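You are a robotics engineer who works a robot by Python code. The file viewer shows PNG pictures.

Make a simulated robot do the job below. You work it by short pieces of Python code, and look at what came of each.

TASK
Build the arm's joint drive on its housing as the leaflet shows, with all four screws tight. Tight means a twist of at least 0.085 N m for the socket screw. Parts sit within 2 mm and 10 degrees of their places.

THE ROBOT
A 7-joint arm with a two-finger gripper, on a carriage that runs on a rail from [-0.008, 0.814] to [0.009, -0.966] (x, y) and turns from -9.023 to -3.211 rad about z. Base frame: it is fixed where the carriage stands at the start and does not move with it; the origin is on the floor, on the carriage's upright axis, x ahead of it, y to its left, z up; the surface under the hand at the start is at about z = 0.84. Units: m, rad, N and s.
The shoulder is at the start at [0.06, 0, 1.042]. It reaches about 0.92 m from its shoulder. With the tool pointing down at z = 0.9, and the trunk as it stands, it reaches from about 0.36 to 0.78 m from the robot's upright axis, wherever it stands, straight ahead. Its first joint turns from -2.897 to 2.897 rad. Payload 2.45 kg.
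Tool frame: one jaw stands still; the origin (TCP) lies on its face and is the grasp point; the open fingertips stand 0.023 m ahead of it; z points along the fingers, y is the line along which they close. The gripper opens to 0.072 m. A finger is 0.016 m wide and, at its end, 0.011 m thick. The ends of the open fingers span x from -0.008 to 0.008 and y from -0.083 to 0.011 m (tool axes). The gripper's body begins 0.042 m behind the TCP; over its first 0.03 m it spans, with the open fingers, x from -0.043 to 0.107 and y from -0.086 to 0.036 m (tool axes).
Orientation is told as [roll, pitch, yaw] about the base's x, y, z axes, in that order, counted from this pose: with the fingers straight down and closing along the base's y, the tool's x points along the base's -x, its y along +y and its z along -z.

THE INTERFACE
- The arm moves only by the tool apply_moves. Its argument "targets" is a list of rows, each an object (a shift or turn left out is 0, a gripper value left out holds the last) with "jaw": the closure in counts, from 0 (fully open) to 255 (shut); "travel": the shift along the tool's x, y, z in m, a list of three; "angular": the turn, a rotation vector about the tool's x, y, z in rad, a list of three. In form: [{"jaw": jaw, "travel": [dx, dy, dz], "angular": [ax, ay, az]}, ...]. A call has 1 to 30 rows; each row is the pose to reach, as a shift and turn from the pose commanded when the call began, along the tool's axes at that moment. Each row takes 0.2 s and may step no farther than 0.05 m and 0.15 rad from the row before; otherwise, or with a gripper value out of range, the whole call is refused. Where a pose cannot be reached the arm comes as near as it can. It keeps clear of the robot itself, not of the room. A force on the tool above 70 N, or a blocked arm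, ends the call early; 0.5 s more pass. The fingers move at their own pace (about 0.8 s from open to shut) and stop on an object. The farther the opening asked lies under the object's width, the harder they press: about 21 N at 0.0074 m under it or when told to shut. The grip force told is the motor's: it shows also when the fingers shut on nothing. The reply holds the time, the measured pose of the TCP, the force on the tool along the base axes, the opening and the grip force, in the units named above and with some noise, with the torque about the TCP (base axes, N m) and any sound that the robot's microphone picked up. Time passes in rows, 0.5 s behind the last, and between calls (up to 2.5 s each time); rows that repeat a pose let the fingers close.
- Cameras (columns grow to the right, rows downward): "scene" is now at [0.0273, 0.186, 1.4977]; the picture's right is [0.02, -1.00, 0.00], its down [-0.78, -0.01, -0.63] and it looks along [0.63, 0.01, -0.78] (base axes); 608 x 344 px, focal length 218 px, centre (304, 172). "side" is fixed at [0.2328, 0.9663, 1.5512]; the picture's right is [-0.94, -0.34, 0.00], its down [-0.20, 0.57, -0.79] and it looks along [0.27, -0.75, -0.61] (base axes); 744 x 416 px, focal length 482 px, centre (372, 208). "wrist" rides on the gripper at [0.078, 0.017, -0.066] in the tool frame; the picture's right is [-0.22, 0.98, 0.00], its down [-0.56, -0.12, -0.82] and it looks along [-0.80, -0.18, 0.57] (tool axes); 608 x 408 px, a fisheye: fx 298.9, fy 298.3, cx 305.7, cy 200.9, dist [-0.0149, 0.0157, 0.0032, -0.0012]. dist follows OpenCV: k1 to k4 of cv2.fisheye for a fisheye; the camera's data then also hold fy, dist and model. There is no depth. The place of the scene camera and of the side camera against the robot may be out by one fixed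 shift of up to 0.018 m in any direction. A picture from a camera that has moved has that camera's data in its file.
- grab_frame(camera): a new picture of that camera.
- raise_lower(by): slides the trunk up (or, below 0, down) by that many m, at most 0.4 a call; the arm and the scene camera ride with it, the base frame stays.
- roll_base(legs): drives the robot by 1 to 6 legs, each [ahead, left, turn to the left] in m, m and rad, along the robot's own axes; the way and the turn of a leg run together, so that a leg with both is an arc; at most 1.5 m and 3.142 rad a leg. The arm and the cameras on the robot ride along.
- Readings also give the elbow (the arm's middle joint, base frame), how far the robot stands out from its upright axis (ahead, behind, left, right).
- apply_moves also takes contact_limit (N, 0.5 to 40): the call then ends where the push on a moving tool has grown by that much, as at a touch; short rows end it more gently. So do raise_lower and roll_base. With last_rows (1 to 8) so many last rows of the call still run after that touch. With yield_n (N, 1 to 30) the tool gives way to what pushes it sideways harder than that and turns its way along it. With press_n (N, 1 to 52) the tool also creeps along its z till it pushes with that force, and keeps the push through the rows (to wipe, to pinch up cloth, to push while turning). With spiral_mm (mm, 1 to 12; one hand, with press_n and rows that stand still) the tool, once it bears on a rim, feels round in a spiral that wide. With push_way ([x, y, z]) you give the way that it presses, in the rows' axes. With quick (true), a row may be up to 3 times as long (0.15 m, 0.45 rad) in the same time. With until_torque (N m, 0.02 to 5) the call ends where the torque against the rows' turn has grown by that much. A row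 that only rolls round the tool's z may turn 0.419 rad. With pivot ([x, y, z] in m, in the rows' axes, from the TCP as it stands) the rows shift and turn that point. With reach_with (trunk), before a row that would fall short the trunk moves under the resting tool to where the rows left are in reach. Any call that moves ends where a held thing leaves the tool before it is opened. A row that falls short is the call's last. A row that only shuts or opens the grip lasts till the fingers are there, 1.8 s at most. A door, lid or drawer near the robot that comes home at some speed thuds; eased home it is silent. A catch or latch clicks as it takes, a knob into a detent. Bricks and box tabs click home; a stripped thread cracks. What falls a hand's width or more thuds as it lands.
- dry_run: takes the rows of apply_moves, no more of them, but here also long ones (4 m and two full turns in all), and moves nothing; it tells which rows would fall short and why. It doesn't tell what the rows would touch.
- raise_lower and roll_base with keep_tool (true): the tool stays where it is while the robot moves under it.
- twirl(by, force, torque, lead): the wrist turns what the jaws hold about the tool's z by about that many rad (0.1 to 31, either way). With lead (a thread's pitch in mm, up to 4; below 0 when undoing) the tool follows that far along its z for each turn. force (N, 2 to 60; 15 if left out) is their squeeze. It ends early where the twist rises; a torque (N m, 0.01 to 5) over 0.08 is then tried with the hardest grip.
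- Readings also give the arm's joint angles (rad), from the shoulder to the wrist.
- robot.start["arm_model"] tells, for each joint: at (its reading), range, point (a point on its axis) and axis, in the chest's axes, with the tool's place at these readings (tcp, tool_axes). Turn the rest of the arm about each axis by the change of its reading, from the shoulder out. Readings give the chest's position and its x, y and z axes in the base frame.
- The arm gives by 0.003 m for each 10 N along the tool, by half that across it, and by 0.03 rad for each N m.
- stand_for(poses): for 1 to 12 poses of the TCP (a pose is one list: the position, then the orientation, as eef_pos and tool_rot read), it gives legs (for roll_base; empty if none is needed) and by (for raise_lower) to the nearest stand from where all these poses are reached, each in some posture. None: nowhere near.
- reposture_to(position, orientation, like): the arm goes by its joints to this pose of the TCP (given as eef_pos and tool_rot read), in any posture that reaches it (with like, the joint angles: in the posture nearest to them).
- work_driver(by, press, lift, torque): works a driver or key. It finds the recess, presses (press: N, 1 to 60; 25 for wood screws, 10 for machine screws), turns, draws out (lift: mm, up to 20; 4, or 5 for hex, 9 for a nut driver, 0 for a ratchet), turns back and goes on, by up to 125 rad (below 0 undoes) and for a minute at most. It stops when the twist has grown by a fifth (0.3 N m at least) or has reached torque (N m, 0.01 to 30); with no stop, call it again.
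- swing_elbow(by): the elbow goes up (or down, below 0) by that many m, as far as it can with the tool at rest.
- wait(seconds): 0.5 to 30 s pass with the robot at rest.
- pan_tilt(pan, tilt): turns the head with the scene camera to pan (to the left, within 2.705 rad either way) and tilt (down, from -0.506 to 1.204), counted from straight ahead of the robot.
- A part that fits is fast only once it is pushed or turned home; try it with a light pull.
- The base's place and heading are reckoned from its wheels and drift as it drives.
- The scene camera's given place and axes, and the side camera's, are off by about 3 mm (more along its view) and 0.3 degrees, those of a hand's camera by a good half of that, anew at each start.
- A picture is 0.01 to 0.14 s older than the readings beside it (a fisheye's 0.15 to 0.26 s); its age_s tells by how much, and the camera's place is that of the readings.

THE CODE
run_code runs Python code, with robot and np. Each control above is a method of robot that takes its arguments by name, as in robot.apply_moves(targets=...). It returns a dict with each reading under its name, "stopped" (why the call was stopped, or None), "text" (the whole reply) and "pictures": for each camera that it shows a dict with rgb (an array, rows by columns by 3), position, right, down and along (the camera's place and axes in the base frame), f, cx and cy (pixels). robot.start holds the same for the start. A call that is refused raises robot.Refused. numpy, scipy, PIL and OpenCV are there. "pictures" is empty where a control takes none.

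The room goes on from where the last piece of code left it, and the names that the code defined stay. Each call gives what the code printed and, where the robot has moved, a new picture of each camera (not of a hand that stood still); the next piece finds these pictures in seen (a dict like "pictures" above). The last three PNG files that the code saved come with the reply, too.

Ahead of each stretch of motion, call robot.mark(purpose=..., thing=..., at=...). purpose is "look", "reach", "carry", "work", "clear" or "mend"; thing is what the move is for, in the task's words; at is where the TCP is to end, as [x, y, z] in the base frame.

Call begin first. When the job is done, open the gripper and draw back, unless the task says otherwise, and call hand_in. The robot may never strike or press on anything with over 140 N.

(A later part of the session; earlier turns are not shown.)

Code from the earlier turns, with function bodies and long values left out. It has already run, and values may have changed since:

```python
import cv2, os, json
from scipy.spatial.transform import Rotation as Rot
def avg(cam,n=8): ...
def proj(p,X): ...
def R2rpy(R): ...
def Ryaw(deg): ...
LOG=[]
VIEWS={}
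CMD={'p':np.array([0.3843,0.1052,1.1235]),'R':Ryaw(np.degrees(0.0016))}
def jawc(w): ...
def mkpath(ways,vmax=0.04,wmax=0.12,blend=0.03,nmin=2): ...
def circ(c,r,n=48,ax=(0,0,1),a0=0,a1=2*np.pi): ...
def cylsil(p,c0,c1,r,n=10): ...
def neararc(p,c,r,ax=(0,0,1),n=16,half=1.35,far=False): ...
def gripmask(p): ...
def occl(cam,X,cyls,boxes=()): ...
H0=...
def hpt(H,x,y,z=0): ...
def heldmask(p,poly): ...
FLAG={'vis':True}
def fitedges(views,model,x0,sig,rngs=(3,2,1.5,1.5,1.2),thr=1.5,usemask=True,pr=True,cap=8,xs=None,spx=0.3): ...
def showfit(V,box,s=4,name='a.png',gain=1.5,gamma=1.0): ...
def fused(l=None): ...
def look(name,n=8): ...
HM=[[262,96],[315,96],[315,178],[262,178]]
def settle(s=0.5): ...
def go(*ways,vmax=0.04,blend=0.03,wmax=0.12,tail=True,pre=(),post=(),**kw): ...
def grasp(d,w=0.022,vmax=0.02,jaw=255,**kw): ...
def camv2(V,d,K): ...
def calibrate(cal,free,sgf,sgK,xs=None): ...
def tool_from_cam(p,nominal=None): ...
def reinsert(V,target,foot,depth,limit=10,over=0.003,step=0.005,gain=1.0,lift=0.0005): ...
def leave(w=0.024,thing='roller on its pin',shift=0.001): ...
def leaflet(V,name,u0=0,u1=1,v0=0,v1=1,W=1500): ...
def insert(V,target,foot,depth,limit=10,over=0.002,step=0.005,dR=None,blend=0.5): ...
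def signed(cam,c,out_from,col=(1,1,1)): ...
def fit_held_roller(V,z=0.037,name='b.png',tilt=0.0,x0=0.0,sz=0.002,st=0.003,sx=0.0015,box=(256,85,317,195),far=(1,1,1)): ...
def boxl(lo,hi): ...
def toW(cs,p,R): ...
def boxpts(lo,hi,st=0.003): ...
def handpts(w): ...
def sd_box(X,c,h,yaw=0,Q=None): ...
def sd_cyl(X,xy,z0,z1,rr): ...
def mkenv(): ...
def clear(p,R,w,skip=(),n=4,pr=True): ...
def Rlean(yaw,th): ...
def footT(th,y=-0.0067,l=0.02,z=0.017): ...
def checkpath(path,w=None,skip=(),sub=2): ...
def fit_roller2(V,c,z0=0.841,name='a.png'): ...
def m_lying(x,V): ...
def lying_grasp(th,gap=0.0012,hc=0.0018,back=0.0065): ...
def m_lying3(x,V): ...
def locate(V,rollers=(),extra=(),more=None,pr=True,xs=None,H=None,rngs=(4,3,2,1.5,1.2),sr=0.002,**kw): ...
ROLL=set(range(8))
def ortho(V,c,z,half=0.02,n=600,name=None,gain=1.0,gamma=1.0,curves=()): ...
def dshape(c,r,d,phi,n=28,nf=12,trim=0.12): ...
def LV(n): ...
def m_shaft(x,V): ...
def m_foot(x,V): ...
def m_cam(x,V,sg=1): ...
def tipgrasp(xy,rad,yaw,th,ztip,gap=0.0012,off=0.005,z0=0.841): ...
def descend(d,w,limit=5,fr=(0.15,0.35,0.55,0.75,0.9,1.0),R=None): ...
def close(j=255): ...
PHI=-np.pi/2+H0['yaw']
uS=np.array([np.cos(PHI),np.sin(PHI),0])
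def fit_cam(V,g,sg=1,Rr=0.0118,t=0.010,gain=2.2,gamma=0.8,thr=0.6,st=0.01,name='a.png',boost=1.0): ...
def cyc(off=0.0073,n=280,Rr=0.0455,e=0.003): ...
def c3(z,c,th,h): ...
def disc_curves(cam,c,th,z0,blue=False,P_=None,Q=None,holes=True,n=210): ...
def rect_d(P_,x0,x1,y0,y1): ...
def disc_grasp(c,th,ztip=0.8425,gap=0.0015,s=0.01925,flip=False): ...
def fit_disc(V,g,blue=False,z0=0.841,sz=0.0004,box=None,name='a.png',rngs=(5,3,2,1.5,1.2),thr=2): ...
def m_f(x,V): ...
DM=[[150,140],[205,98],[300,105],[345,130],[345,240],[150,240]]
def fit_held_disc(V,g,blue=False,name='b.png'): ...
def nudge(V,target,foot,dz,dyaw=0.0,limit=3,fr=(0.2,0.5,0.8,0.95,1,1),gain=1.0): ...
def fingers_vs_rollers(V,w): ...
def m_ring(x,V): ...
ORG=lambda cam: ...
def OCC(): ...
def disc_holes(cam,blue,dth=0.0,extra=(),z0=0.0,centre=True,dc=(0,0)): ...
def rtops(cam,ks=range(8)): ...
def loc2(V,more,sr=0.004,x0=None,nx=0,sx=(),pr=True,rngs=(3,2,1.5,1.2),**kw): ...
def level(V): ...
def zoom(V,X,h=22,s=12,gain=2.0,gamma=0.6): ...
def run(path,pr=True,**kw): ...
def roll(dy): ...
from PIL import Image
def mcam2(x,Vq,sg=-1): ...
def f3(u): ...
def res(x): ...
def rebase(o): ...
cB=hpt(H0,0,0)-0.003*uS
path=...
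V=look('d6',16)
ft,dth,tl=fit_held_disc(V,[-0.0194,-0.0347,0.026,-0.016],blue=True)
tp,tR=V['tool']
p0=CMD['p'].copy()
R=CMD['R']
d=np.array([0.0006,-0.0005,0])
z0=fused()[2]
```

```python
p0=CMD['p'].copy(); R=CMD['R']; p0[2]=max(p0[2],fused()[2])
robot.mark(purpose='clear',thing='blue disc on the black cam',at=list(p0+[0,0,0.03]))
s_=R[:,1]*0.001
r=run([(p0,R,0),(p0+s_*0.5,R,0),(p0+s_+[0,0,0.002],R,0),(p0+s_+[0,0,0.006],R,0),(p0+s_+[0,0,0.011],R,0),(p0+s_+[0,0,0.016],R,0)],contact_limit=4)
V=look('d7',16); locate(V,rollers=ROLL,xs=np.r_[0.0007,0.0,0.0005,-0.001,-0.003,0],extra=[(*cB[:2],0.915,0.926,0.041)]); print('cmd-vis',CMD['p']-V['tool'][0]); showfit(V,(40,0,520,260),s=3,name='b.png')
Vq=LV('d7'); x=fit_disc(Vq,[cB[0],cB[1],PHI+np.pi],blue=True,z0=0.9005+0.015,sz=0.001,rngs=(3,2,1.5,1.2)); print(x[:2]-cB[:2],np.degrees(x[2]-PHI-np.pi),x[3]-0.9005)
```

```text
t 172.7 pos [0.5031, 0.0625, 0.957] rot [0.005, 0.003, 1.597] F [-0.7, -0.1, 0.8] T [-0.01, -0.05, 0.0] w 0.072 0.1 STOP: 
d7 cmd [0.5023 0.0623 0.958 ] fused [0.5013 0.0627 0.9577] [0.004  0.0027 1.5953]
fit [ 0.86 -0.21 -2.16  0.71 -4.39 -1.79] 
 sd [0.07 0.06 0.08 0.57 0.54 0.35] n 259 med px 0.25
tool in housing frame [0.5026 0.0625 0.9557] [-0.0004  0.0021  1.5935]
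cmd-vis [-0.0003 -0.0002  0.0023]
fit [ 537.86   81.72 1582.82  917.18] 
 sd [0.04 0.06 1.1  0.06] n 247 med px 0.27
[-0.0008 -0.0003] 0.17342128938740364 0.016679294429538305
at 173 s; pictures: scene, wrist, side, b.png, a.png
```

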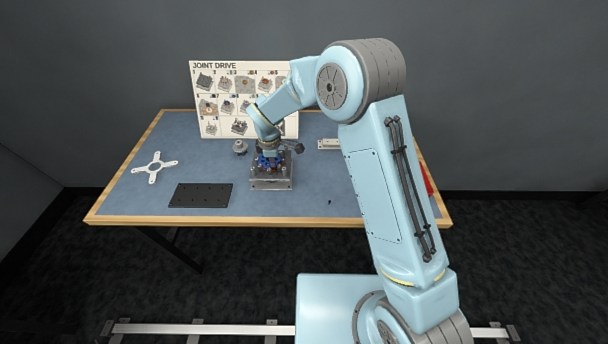

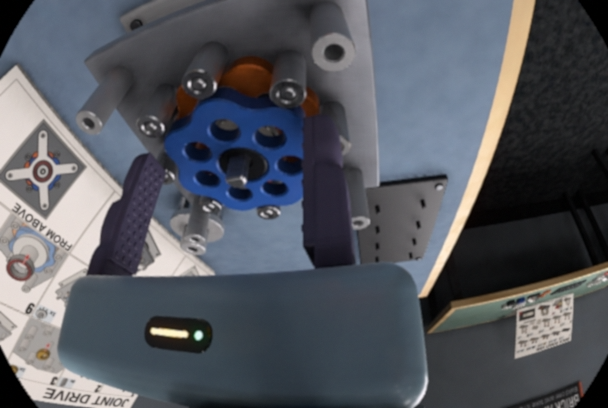

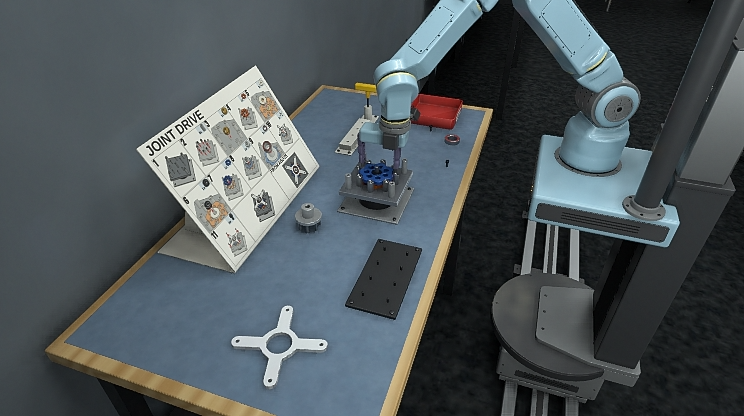

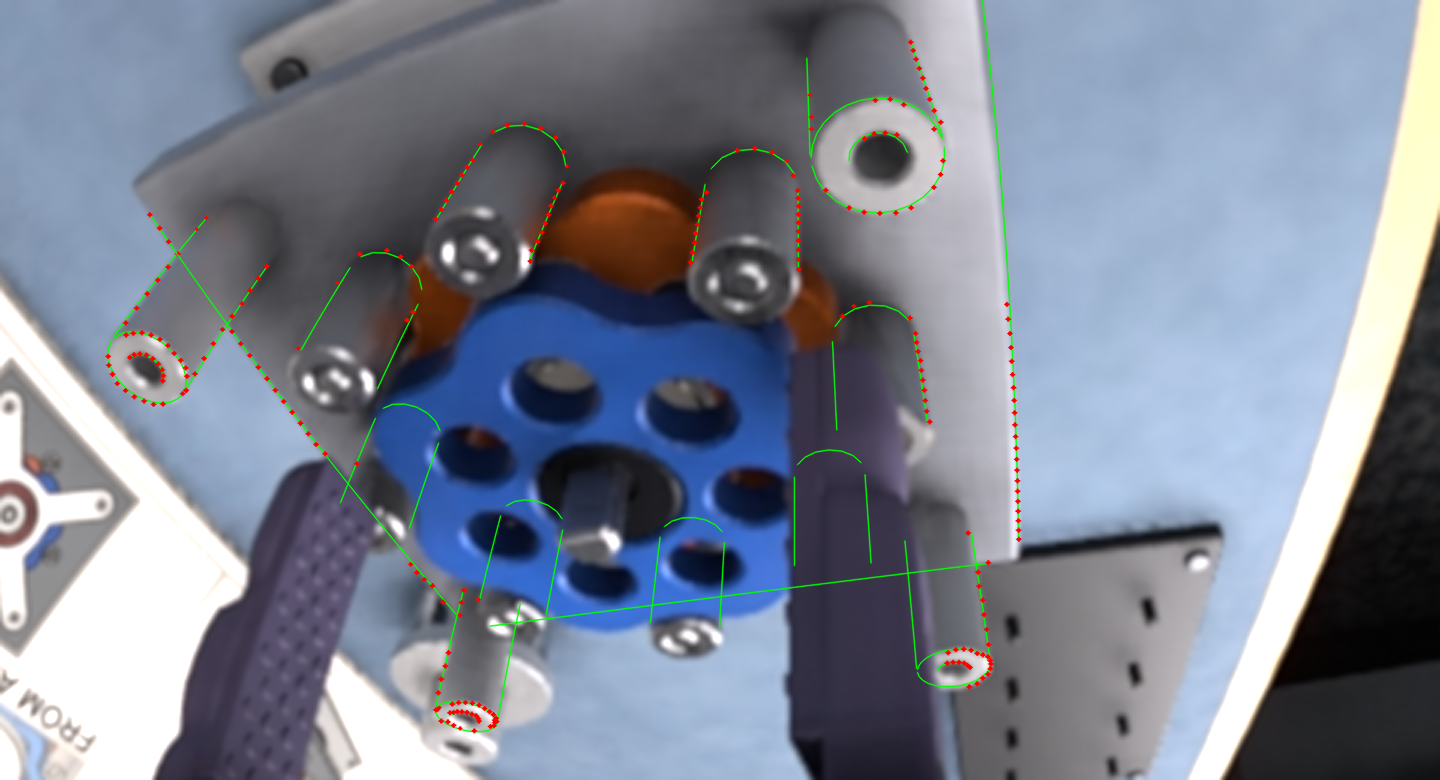

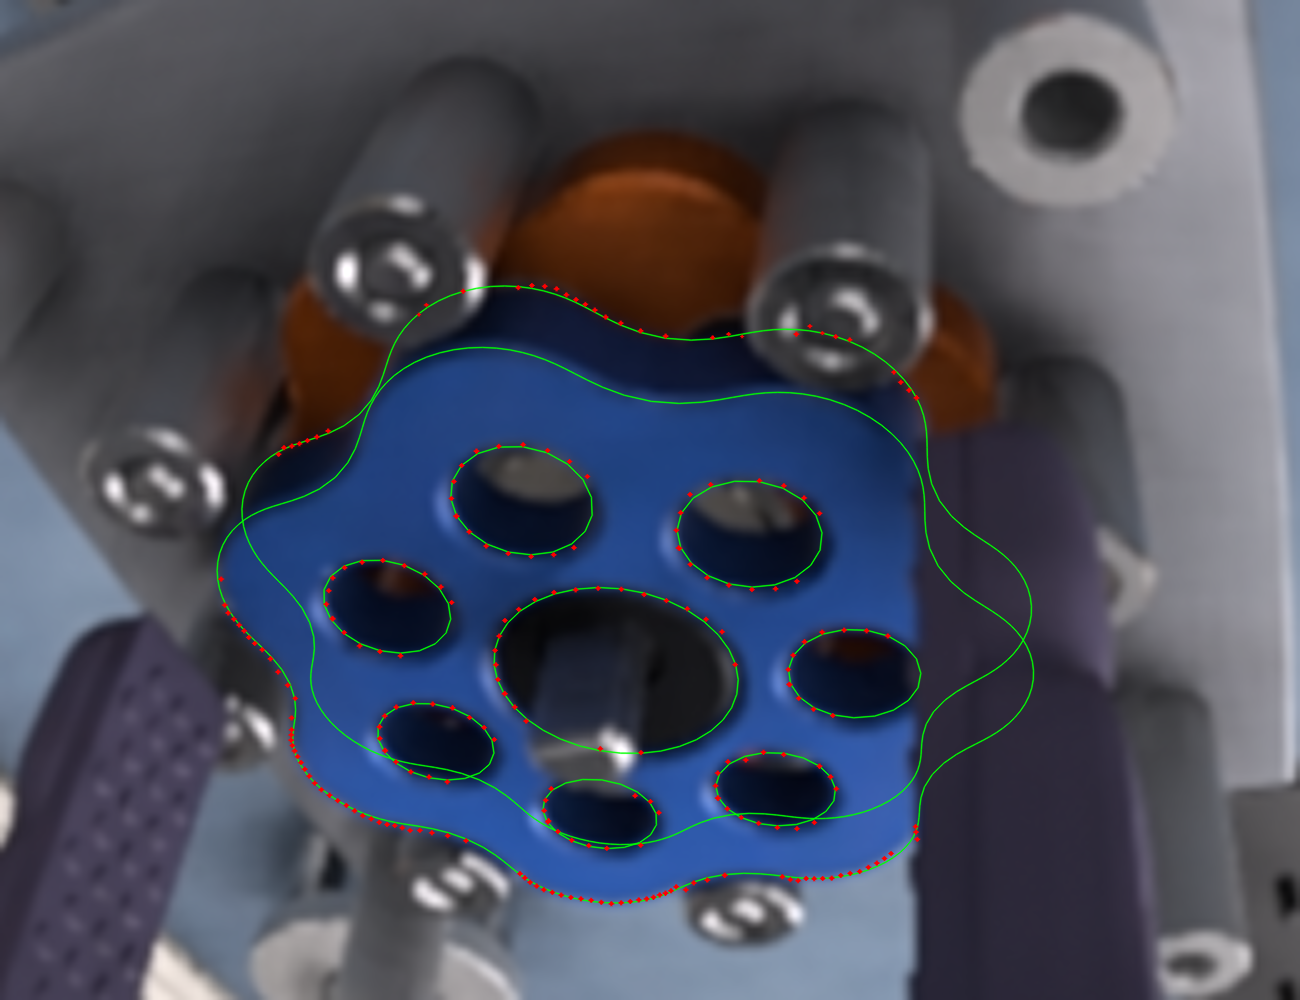

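```python
cO=hpt(H0,0,0)+0.003*uS
for n in ('b3','b4'):
    Vq=LV(n); heldmask(Vq,HM)
    def m(x,V): 
        cs=disc_holes(V,False,x[2],z0=x[3],dc=x[:2],extra=[(*hpt(H0,0,0)[:2],0.91,0.9155,0.02)])
        return cs
    x=fitedges([Vq],m,[0,0,0,0.0],[0.001,0.001,0.02,0.002],rngs=(3,2,1.5,1.2),thr=2,cap=10)
    c=hpt(H0,0,0,0.015)
    x=fitedges([Vq],lambda x,V:[neararc(V,x[:3],x[3],far=True,half=1.6,n=30),neararc(V,x[:3]-[0,0,0.004],x[3],half=1.2,n=30),circ(x[:3],x[4],24)],[*c,0.0165,0.0055],[0.0007,0.0007,0.002,0.003,0.001],rngs=(5,3,2,1.5),thr=2,cap=10)
    showfit(Vq,(180,20,380,170),s=6,gain=1.0,name='a.png')
V=VIEWS['d7']; ortho(V,cB[:2],0.9005+0.0255,half=0.055,n=900,name='b.png',gain=2,gamma=0.7)
```

```text
fit [-2.04  0.09  8.58  1.97] 
 sd [0.1  0.05 1.6  0.16] n 71 med px 0.24
fit [538.9   79.25 917.35  17.39   7.36] 
 sd [0.57 0.28 0.87 0.14 0.14] n 34 med px 0.28
fit [-1.81  0.06  9.04  1.62] 
 sd [0.09 0.05 1.71 0.15] n 66 med px 0.31
fit [538.98  78.89 916.32  16.93   6.64] 
 sd [0.57 0.26 0.9  0.15 0.09] n 43 med px 0.27
at 173 s; pictures: a.png, b.png
```

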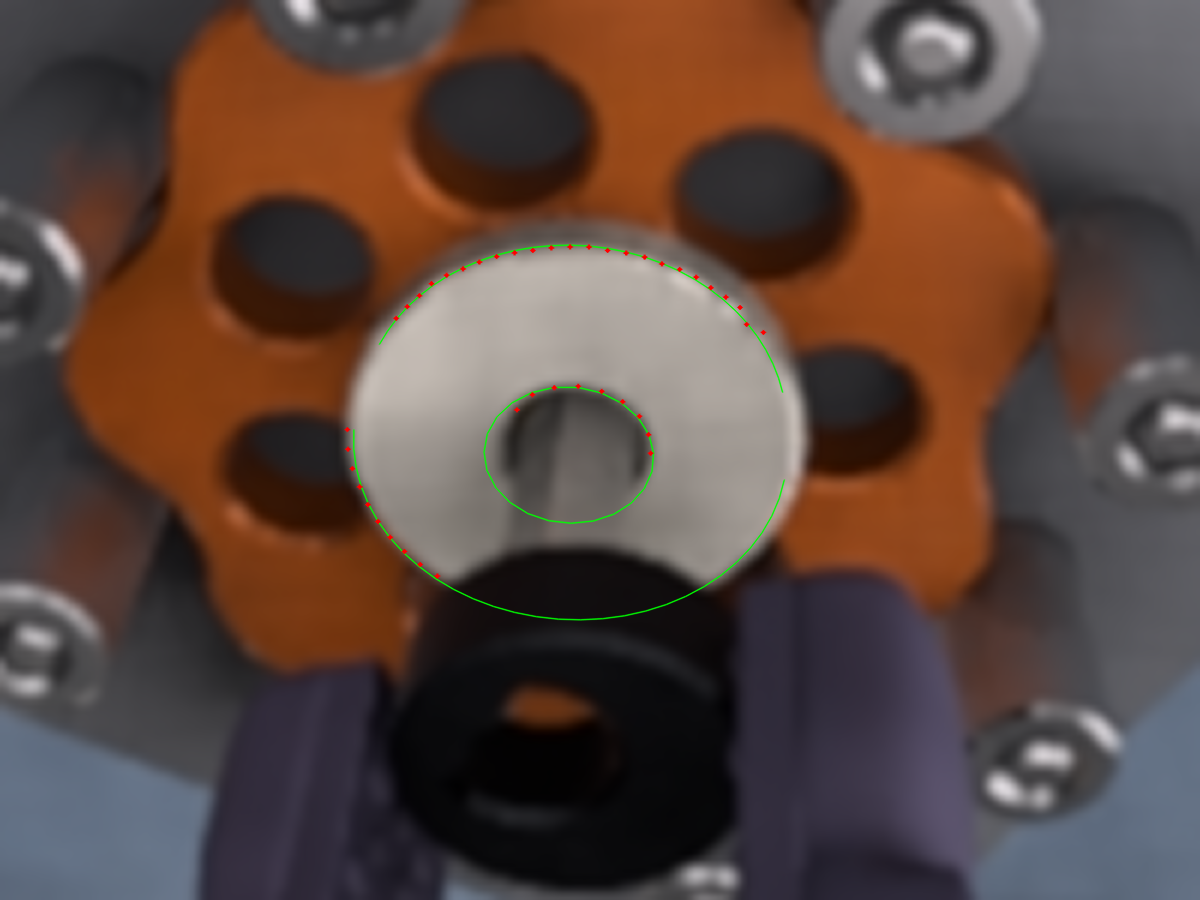

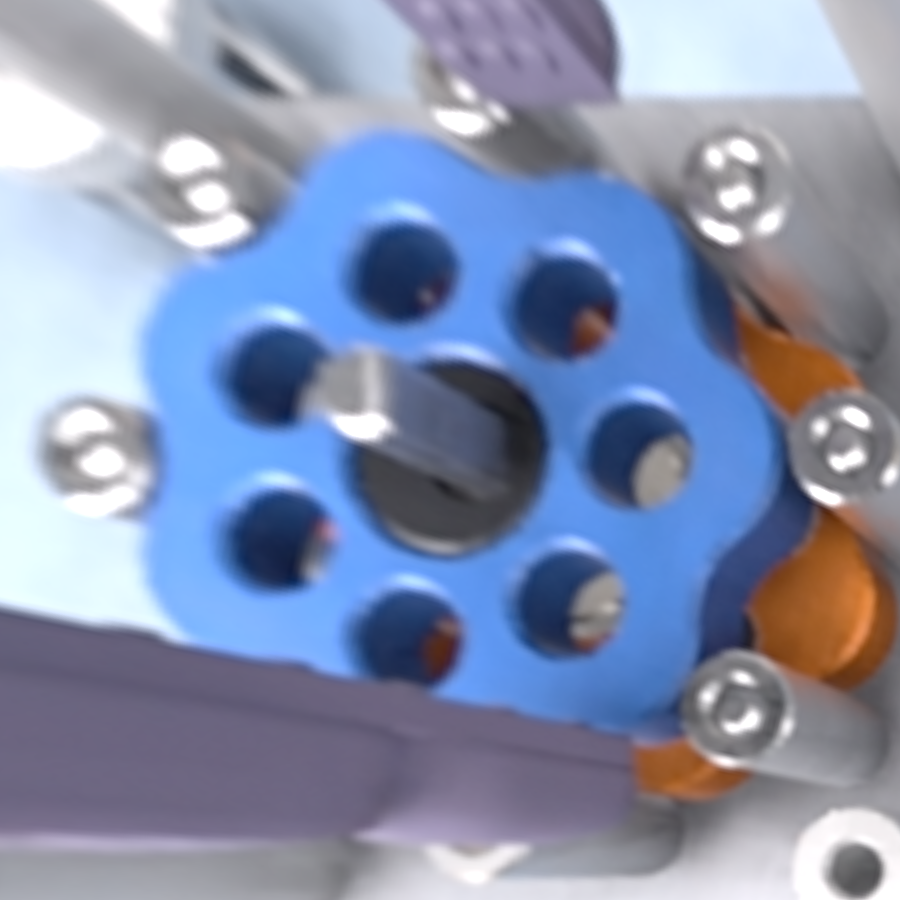

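```python
Rh=Ryaw(25); hubc=np.array([0.654,0.222,0.895]); ftH=np.array([0.0004,-0.0165,0.023+0.014])
ph=hubc-Rh@ftH; print(ph)
p0=CMD['p'].copy(); pm=ph+[-0.0015-0.01,-0.16,0.062]
ways=[(p0+[0,0,0.03],None,0),(pm,Rh,jawc(0.038))]
path=mkpath(ways,vmax=0.04,blend=0.02,wmax=0.12); print(len(path)); c=checkpath(path,skip=('table',)); clear(ph,Rh,0.038,skip=('table',))
if c>4:
    robot.mark(purpose='reach',thing='hub',at=list(ph-[0,0,0.03]))
    r=go(*ways,blend=0.02)
    r=roll(0.16)
    print(CMD['p'],LOG[-1]['eef_pos'])
```

```text
[0.6474 0.2371 0.932 ]
13
path clearance (15.6, 'mov', 'pin0', 0, array([0.502, 0.062, 0.965]))
[(13.5, 'fix', 'hub'), (15.5, 'mov', 'hub'), (67.5, 'mov', 'plate'), (75.1, 'body', 'post0')]
t 176.0 pos [0.6381, 0.0779, 0.9915] rot [-0.001, 0.005, 0.441] F [0.0, -0.3, -0.2] T [0.0, -0.02, 0.02] w 0.0376 0.2 STOP: 
t 177.6 pos [0.6375, 0.2375, 0.993] rot [-0.001, 0.005, 0.441] F [-0.3, 0.4, 1.5] T [0.01, 0.0, 0.01] w 0.0376 0.1 STOP: 
moved [-0.0008  0.1592  0.    ] [-0.0011, -0.081, 0.002] [1.0, 0.0024, -0.0001]
[0.6351 0.2363 0.994 ] [0.6375, 0.2375, 0.993]
at 178 s; pictures: scene, wrist, side
```

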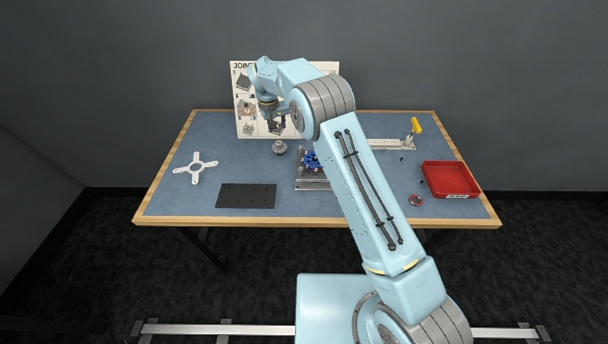

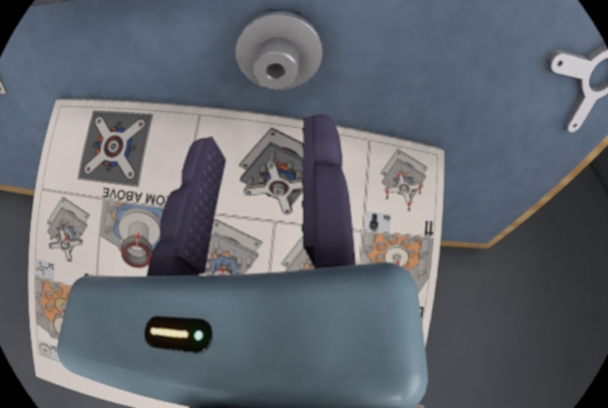

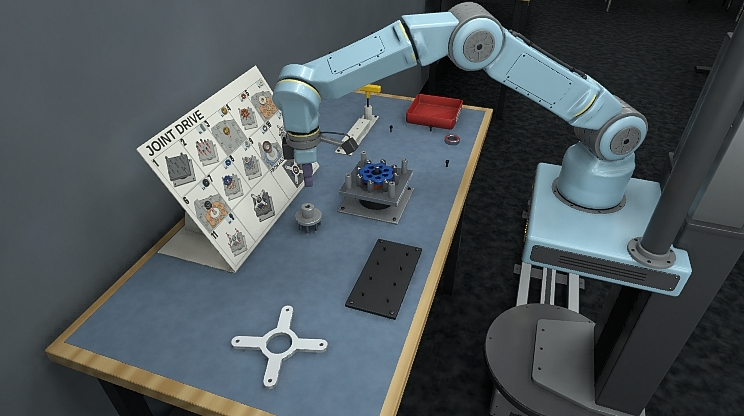

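```python
V=look('h0',24)
im=cv2.resize(V['f32'].astype(np.float32)[0:110,215:345],None,fx=8,fy=8,interpolation=cv2.INTER_CUBIC); Image.fromarray(np.clip(im*1.3,0,255).astype(np.uint8)).save('a.png')
S,_=avg('side',24)
im=cv2.resize(S['f32'].astype(np.float32)[190:245,280:340],None,fx=16,fy=16,interpolation=cv2.INTER_CUBIC); Image.fromarray(np.clip(255*(im/255)**0.7,0,255).astype(np.uint8)).save('b.png')
# the stored wrist views that show the hub's pins best
out=[]
for n,W_ in VIEWS.items():
    if W_.get('model')!='fisheye': continue
    c=np.array([0.654,0.222,0.852]); uv=proj(W_,c[None])[0]; d=c-W_['position']; el=np.degrees(np.arctan2(-d[2],np.hypot(*d[:2])))
    if 20<uv[0]<590 and 10<uv[1]<260 and not (180<uv[0]<360 and uv[1]>110): out.append((round(np.linalg.norm(d),3),n,round(el),uv.round()))
print(sorted(out,key=lambda t:t[0])[:20])
```

```text
h0 cmd [0.6351 0.2363 0.994 ] fused [0.6351 0.2363 0.994 ] [0.0007 0.006  0.441 ]
[(np.float64(0.171), 'r1b', 33, array([ 44., 122.])), (np.float64(0.192), 'r1a', 42, array([78., 78.])), (np.float64(0.23), 'h0', 65, array([281.,  44.])), (np.float64(0.238), 'r4c', 7, array([473., 153.])), (np.float64(0.24), 'i6', 31, array([500.,  87.])), (np.float64(0.241), 'r4a', 11, array([472., 129.])), (np.float64(0.242), 'r4b', 12, array([472., 129.])), (np.float64(0.243), 'c1i', 40, array([547., 152.])), (np.float64(0.247), 'r2b', 21, array([175., 256.])), (np.float64(0.247), 'i3b', 37, array([567.,  85.])), (np.float64(0.249), 'i2', 38, array([430., 165.])), (np.float64(0.256), 'i1', 36, array([445., 170.])), (np.float64(0.258), 'h6', 38, array([484.,  54.])), (np.float64(0.266), 'i5', 33, array([496., 166.])), (np.float64(0.267), 'i3', 41, array([549.,  67.])), (np.float64(0.27), 'h2', 44, array([420., 135.])), (np.float64(0.27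), 'h2b', 44, array([420., 135.])), (np.float64(0.271), 'r5b', 14, array([489., 193.])), (np.float64(0.272), 'h3', 43, array([542.,  61.])), (np.float64(0.272), 'h3b', 43, array([542.,  61.]))]
at 178 s; pictures: a.png, b.png
```

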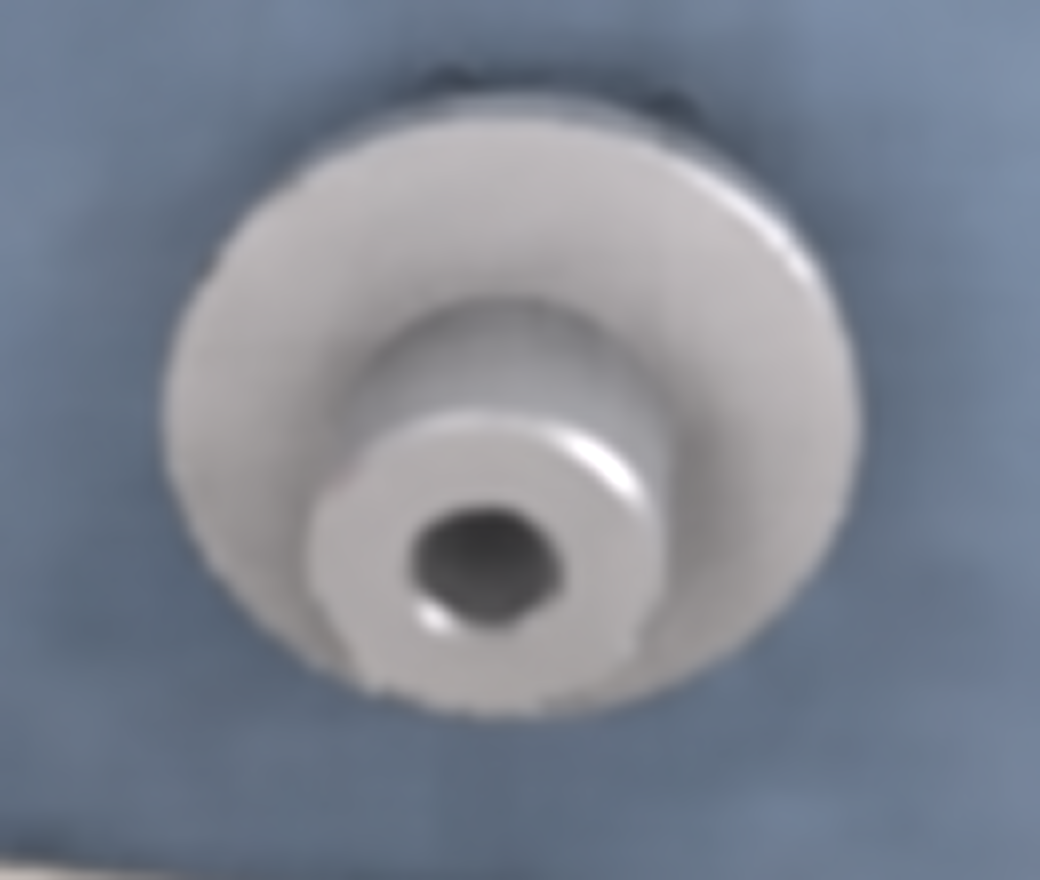

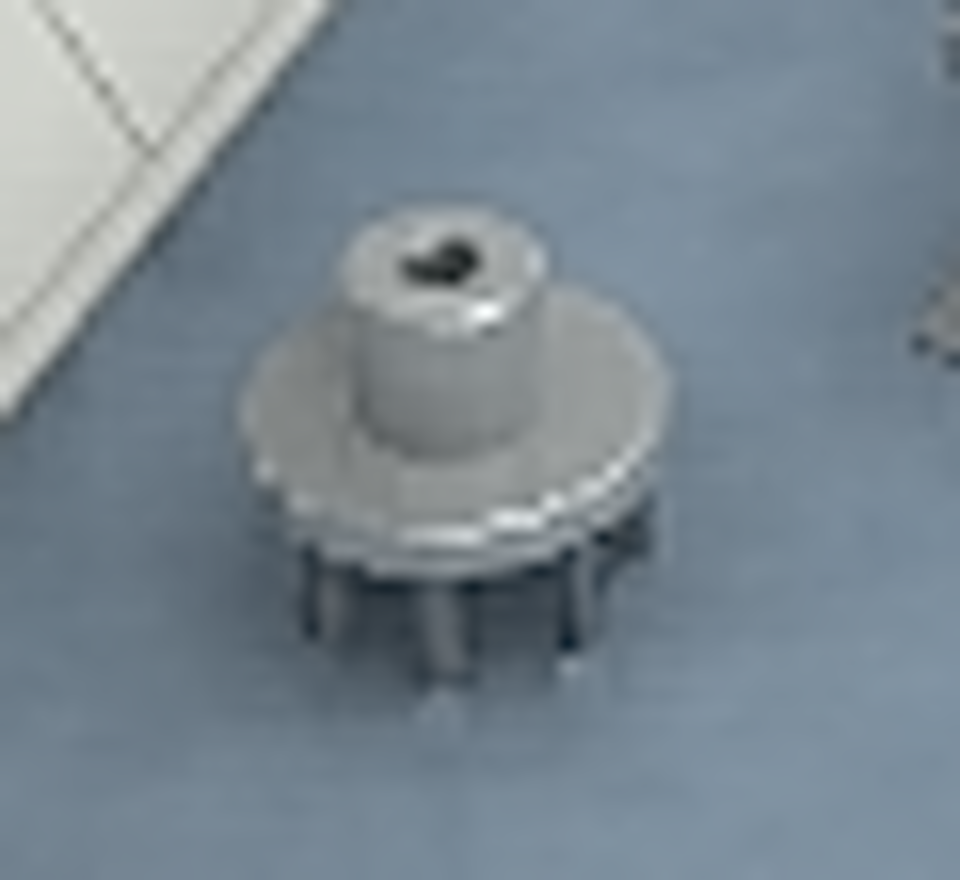

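```python
def pview(V,c,half=0.05,n=500,gain=1.3,gamma=0.8):
    """pinhole view aimed at c, z up"""
    cam=V.get('loc',V); a=np.array(c)-cam['position']; D=np.linalg.norm(a); a/=D; r=np.cross(a,[0,0,1]); r/=np.linalg.norm(r); u=np.cross(r,a)
    g=np.linspace(-half,half,n); X,Y=np.meshgrid(g,-g); P=np.array(c)+X.reshape(-1,1)*r+Y.reshape(-1,1)*u
    q=proj(cam,P).reshape(n,n,2).astype(np.float32); im=cv2.remap(V['f32'].astype(np.float32),q[...,0],q[...,1],cv2.INTER_CUBIC)
    return np.clip(255*(np.clip(im*gain,0,255)/255)**gamma,0,255).astype(np.uint8)
ims=[pview(VIEWS[n],[0.654,0.222,0.868],0.042,440) for n in ('r1b','r1a','r4c','r4a','r5b','i6')]
Image.fromarray(np.vstack([np.hstack(ims[:3]),np.hstack(ims[3:])])).save('a.png')
```

```text
at 178 s; pictures: a.png
```

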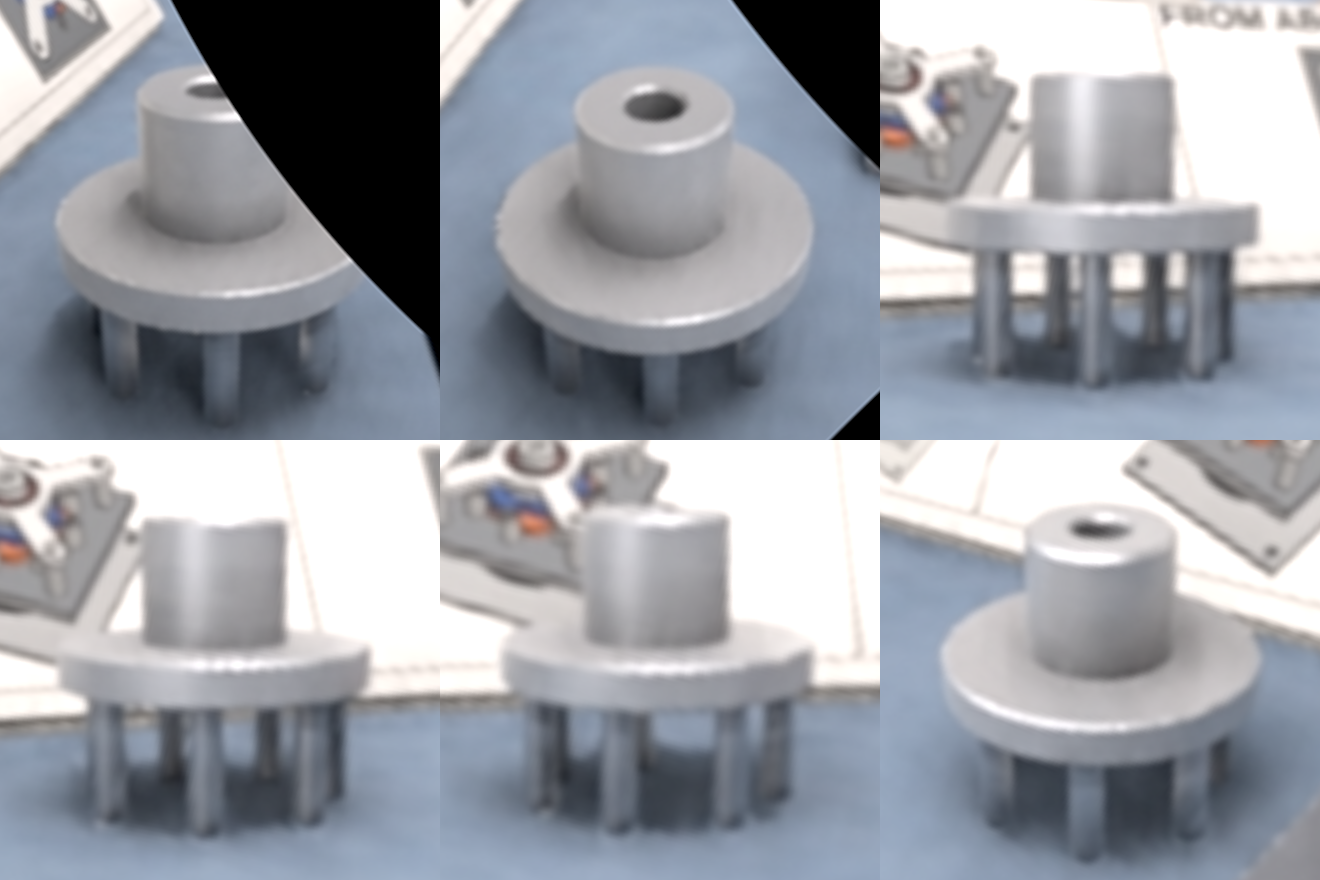

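```python
HB=dict(Lp=0.024,tf=0.007,Rf=0.0293,Rb=0.0133,hb=0.0235,rp=0.003,rh=0.005,rho=0.0232,ch=0.0008)
def hub_curves(cam,c,th,B=None,Q=None,pins=True):
    B=B or HB; c=np.array(c,float); Q=np.eye(3) if Q is None else Q; ch=B['ch']
    cm={'position':Q.T@(cam['position']-c)}; z1=B['Lp']; z2=z1+B['tf']; z3=z2+B['hb']; Z=lambda z:np.array([0,0,z])
    cy=[(0,0,z1-0.0006,z2+0.0006,B['Rf']+0.0006),(0,0,z2,z3+0.0006,B['Rb']+0.0006)]; it=[]
    it+=[(0,neararc(cm,Z(z2-0.5*ch),B['Rf']-0.3*ch,far=True,half=1.6,n=44)),(0,neararc(cm,Z(z1+0.5*ch),B['Rf']-0.3*ch,half=1.45,n=44))]
    it+=[(1,neararc(cm,Z(z3-0.5*ch),B['Rb']-0.3*ch,far=True,half=1.6,n=24)),(1,neararc(cm,Z(z2),B['Rb'],half=1.3,n=16)),(1,circ(Z(z3-0.0005),B['rh'],16))]
    it+=[(1,q) for q in cylsil(cm,Z(z2+0.002),Z(z3-0.002),B['Rb'],8)]
    if pins:
        for k in range(7):
            a=th+2*np.pi*k/7; p=B['rho']*np.array([np.cos(a),np.sin(a),0]); cy.append((p[0],p[1],0,z1,B['rp']+0.0008))
            it+=[(2+k,q) for q in cylsil(cm,p+Z(0.0025),p+Z(z1),B['rp'],12)]
    out=[]
    for own,q in it:
        v=occl(cm,q,[w for i,w in enumerate(cy) if i!=own]) if FLAG['vis'] else None
        out.append((c+q@Q.T,'abs',v))
    return out
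names=['r1b','r1a','r4c','r4a','r5b','i6','h0']; Vs=[]
for n in names:
    W_=dict(VIEWS[n].get('loc',VIEWS[n])); W_['id']=len(Vs); W_['gm']=gripmask(VIEWS[n]).copy(); W_['gm'][cv2.dilate((VIEWS[n]['f32'].max(2)<14).astype(np.uint8),np.ones((7,7),np.uint8))>0]=1; Vs.append(W_)
a0=np.arctan2(*(VIEWS['r4c']['position']-[0.654,0.222,0])[1::-1]); print(np.degrees(a0))
keys=['Lp','tf','Rf','Rb','hb','rp','rh']
def m(x,V):
    B=dict(HB); B.update(zip(keys,x[1:8])); return hub_curves(V,np.array([0.654,0.222,0.841])+x[8+3*V['id']:11+3*V['id']],x[0],B)
x=fitedges(Vs,m,[a0]+[HB[k] for k in keys]+[0]*21,[0.05,0.002,0.001,0.001,0.001,0.002,0.0003,0.0005]+[0.002,0.002,0.001]*6+[0.004,0.004,0.001],rngs=(5,4,3,2,1.5,1.2),thr=1.0,cap=6)
print(np.degrees(x[0])); 
def boxof(V,c,h=70):
    u=proj(V,np.array(c)[None])[0].round().astype(int); x0=int(np.clip(u[0]-h,0,608-2*h)); y0=int(np.clip(u[1]-h,0,408-2*h)); return (x0,y0,x0+2*h,y0+2*h)
ims=[]
for W_ in [Vs[i] for i in (0,1,2,4,5,6)]:
    showfit(W_,boxof(W_,[0.654,0.222,0.868],60),s=4,name='t.png',gain=1.2); ims.append(np.array(Image.open('t.png')))
Image.fromarray(np.vstack([np.hstack(ims[:3]),np.hstack(ims[3:])])).save('a.png')
```

```text
160.09625925573621
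fit [2746.44   22.92    8.19   29.67   13.7    23.73    3.03    5.07    0.58    1.38   -0.76    0.68    1.55   -1.08   -2.01    0.17    0.11    1.31    0.71
   -0.68    0.14    0.61    0.44   -2.13   -1.64    0.37   -1.82   -1.04    1.34] 
 sd [1.12 0.38 0.06 0.05 0.03 0.05 0.02 0.05 0.06 0.19 0.38 0.05 0.19 0.38 0.38 0.14 0.38 0.36 0.13 0.38 0.43 0.06 0.38 0.24 0.17 0.38 0.18 0.04 0.45] n 1040 med px 0.21
157.35968677341268
at 178 s; pictures: t.png, a.png
```

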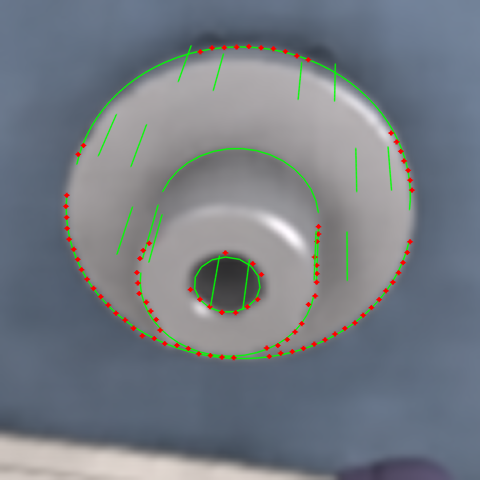

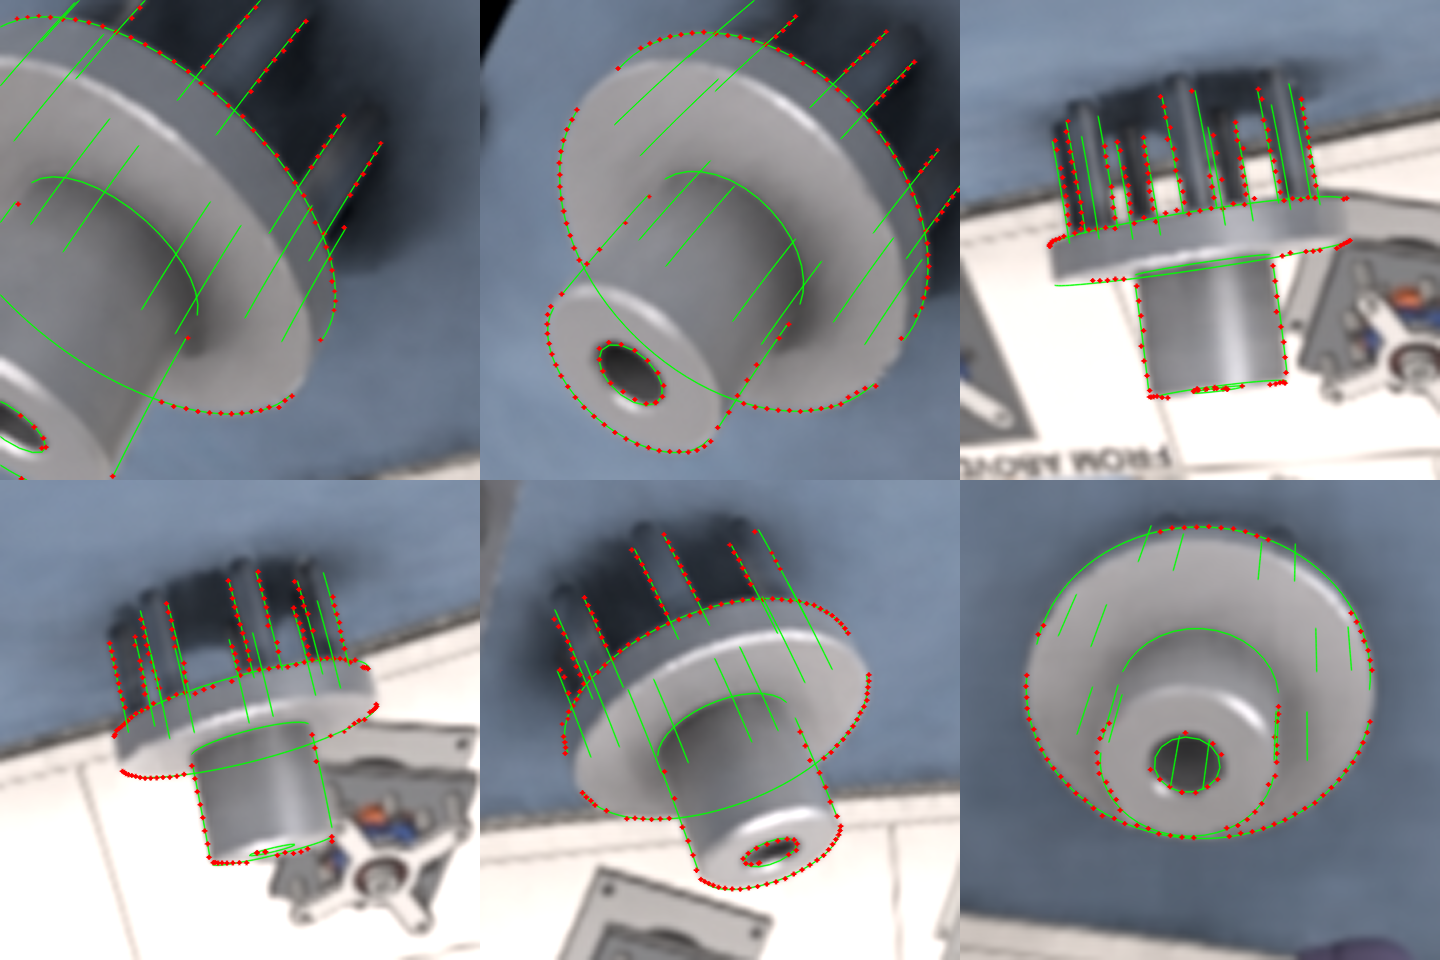

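```python
HB.update(zip(keys,x[1:8])); TH_H=x[0]+2*2*np.pi/7; print(HB,np.degrees(TH_H))
hub0=np.array([0.654,0.222,0.841])+x[26:29]; print(hub0)
ftg=np.array([0.0004,-0.0137-0.003,0.0233+0.003+HB['Lp']+HB['tf']])
pg=hub0-Rh@ftg; print(pg)
robot.mark(purpose='reach',thing='hub',at=list(pg))
r=go((pg+[0,0,0.045],Rh,jawc(0.037)),(pg+[0,0,0.028],Rh),vmax=0.03,blend=0.015,tail=False)
r=descend(pg-CMD['p'],0.037,limit=4,fr=(0.18,0.36,0.54,0.72,0.88,1.0)); settle()
def fit_hub(V,g,th,cam=None,tilt=False,name='a.png',sg=0.002,rngs=(5,3,2,1.5,1.2),gain=1.3):
    W_=dict(cam or V); W_['gm']=gripmask(V)
    def m(x,W_): return hub_curves(W_,x[:3],x[3],Q=Rot.from_rotvec([x[4],x[5],0]).as_matrix())
    s=0.01 if tilt else 0.002
    x=fitedges([W_],m,[*g,th,0,0],[sg,sg,sg,0.03,s,s],rngs=rngs,thr=1.0,cap=6)
    showfit(W_,(170,20,390,220),s=5,gain=gain,name=name); return x
V=look('h1',16); xh=fit_hub(V,hub0,TH_H); tp,tR=V['fp']; print(tR.T@(xh[:3]-tp),np.degrees(xh[3]))
```

```text
{'Lp': np.float64(0.022921095598267233), 'tf': np.float64(0.008185060403326297), 'Rf': np.float64(0.02966911137679961), 'Rb': np.float64(0.013697070562561411), 'hb': np.float64(0.023732613049368422), 'rp': np.float64(0.003034459454939597), 'rh': np.float64(0.005072922525588802), 'rho': 0.0232, 'ch': 0.0008} 260.21682963055554
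[0.6522 0.221  0.8423]
[0.6455 0.2363 0.8997]
t 178.8 pos [0.6488, 0.2368, 0.9251] rot [0.001, 0.004, 0.441] F [0.6, 1.4, -0.1] T [-0.01, -0.03, 0.0] w 0.0376 0.1 STOP: 
t 180.6 pos [0.647, 0.2376, 0.8983] rot [0.001, 0.004, 0.443] F [0.4, -0.1, -0.1] T [-0.01, -0.03, 0.02] w 0.0376 0.0 STOP: 
t 181.1 pos [0.647, 0.2376, 0.8984] rot [-0.001, 0.006, 0.441] F [-0.3, 0.4, -0.2] T [0.04, -0.01, -0.02] w 0.0376 0.1 STOP: 
   | mean force: [0.1, 0.23, 0.08]
h1 cmd [0.6455 0.2363 0.8997] fused [0.6451 0.2363 0.8999] [0.0004 0.0055 0.4415]
fit [ 652.83  220.78  841.73 4529.4    -0.21   -0.01] 
 sd [0.08 0.07 0.07 4.15 1.7  1.85] n 84 med px 0.18
[-0.0006 -0.0174  0.0581] 259.51570507738364
at 181 s; pictures: scene, wrist, side, a.png
```

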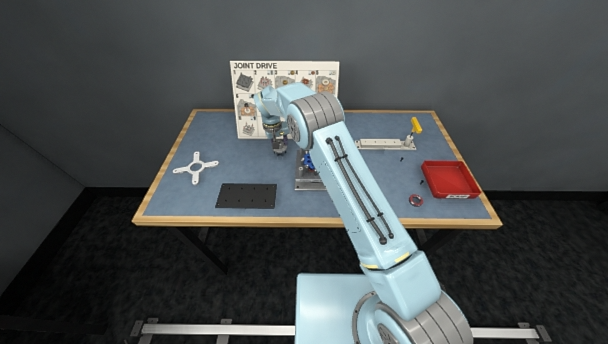

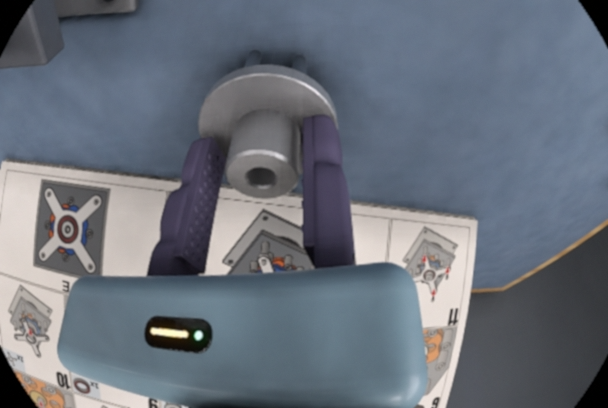

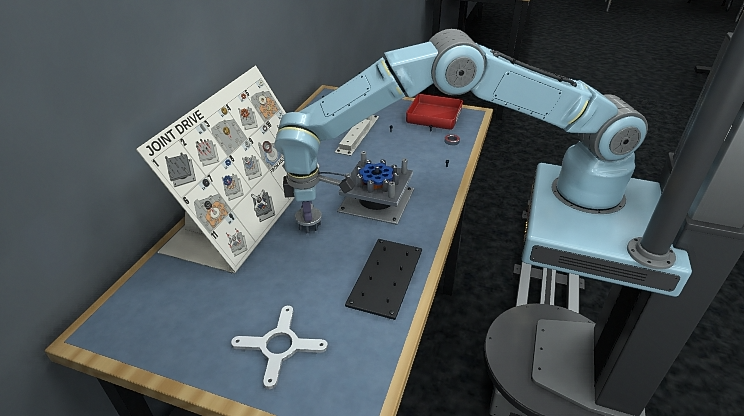

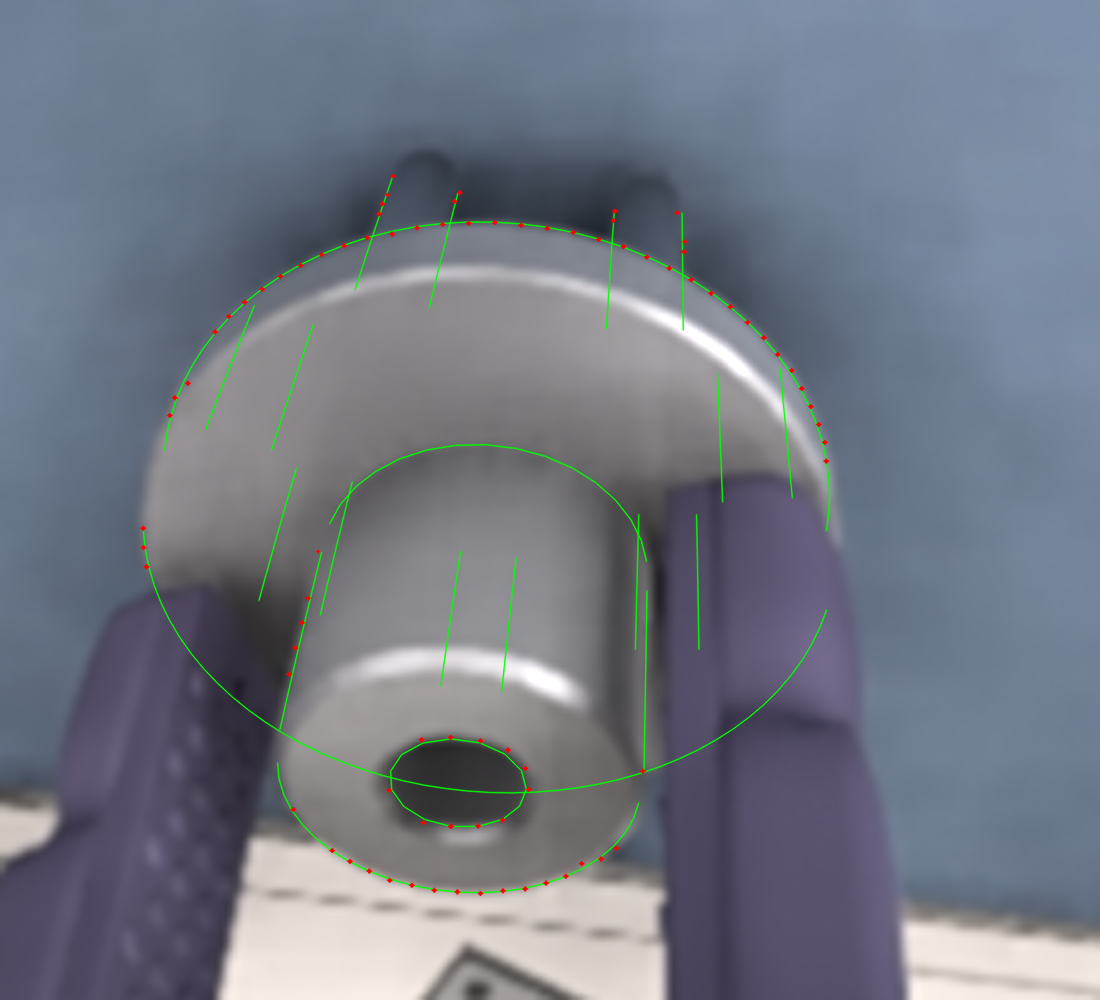

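```python
p=CMD['p']+CMD['R']@np.array([-0.001,-0.0026,0.0003])
r=run([(p,CMD['R'],jawc(0.033)),(p,CMD['R'],255),(p,CMD['R'],255),(p,CMD['R'],255)])
V=look('h2_',16); xh=fit_hub(V,xh[:3],xh[3],name='b.png'); tp,tR=V['fp']; ftH=tR.T@(xh[:3]-tp); dthH=xh[3]-R2rpy(tR)[2]; print(ftH,np.degrees(xh[3]))
if 0.025<LOG[-1]['width']<0.029:
    Rp=Ryaw(np.degrees(PHI+2*np.pi-dthH)); print(R2rpy(Rp))
    ph=hpt(H0,0,0,0.033)-Rp@ftH; p0=CMD['p'].copy()
    ways=[(p0+[0,0,0.06],None),(np.r_[p0[:2]*0.75+ph[:2]*0.25,ph[2]+0.025],Ryaw(29)),(ph+[0.004,0.004,0.027],Rp),(ph,Rp)]
    path=mkpath(ways,vmax=0.03,blend=0.012,wmax=0.12); print(len(path)); c=checkpath(path,w=0.027,skip=('table','hub'))
    for st in path: print(np.round(st[0]+st[1]@ftH-hpt(H0,0,0),4))
```

```text
t 182.2 pos [0.6476, 0.2362, 0.8983] rot [-0.002, 0.005, 0.441] F [-0.7, -1.7, -0.4] T [-0.06, 0.0, -0.02] w 0.0273 20.5 STOP: 
   | mean force: [-0.37, -0.62, 0.8]
h2_ cmd [0.6475 0.2343 0.8994] fused [0.6466 0.2346 0.8996] [-0.0017  0.0058  0.4402]
fit [ 652.92  222.11  841.17 4524.74   -0.25   -0.51] 
 sd [0.08 0.06 0.07 3.74 1.65 1.81] n 84 med px 0.17
[-0.0007 -0.0139  0.0584] 259.24835273195566
[0.     0.     0.6368]
12
path clearance (31.0, 'mov', 'shaft', 11, array([0.53 , 0.09 , 0.992]))
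[ 0.1153  0.1431 -0.0485]
[ 0.1153  0.1431 -0.0264]
[0.1136 0.141  0.0013]
[0.1036 0.1284 0.0242]
[0.0925 0.1145 0.0465]
[0.0782 0.0967 0.0582]
[0.0605 0.0746 0.0586]
[0.0428 0.0525 0.0591]
[0.0251 0.0304 0.0595]
[0.008  0.009  0.0588]
[0.0016 0.0016 0.0438]
[ 0.    -0.     0.033]
at 182 s; pictures: scene, wrist, side, b.png
```

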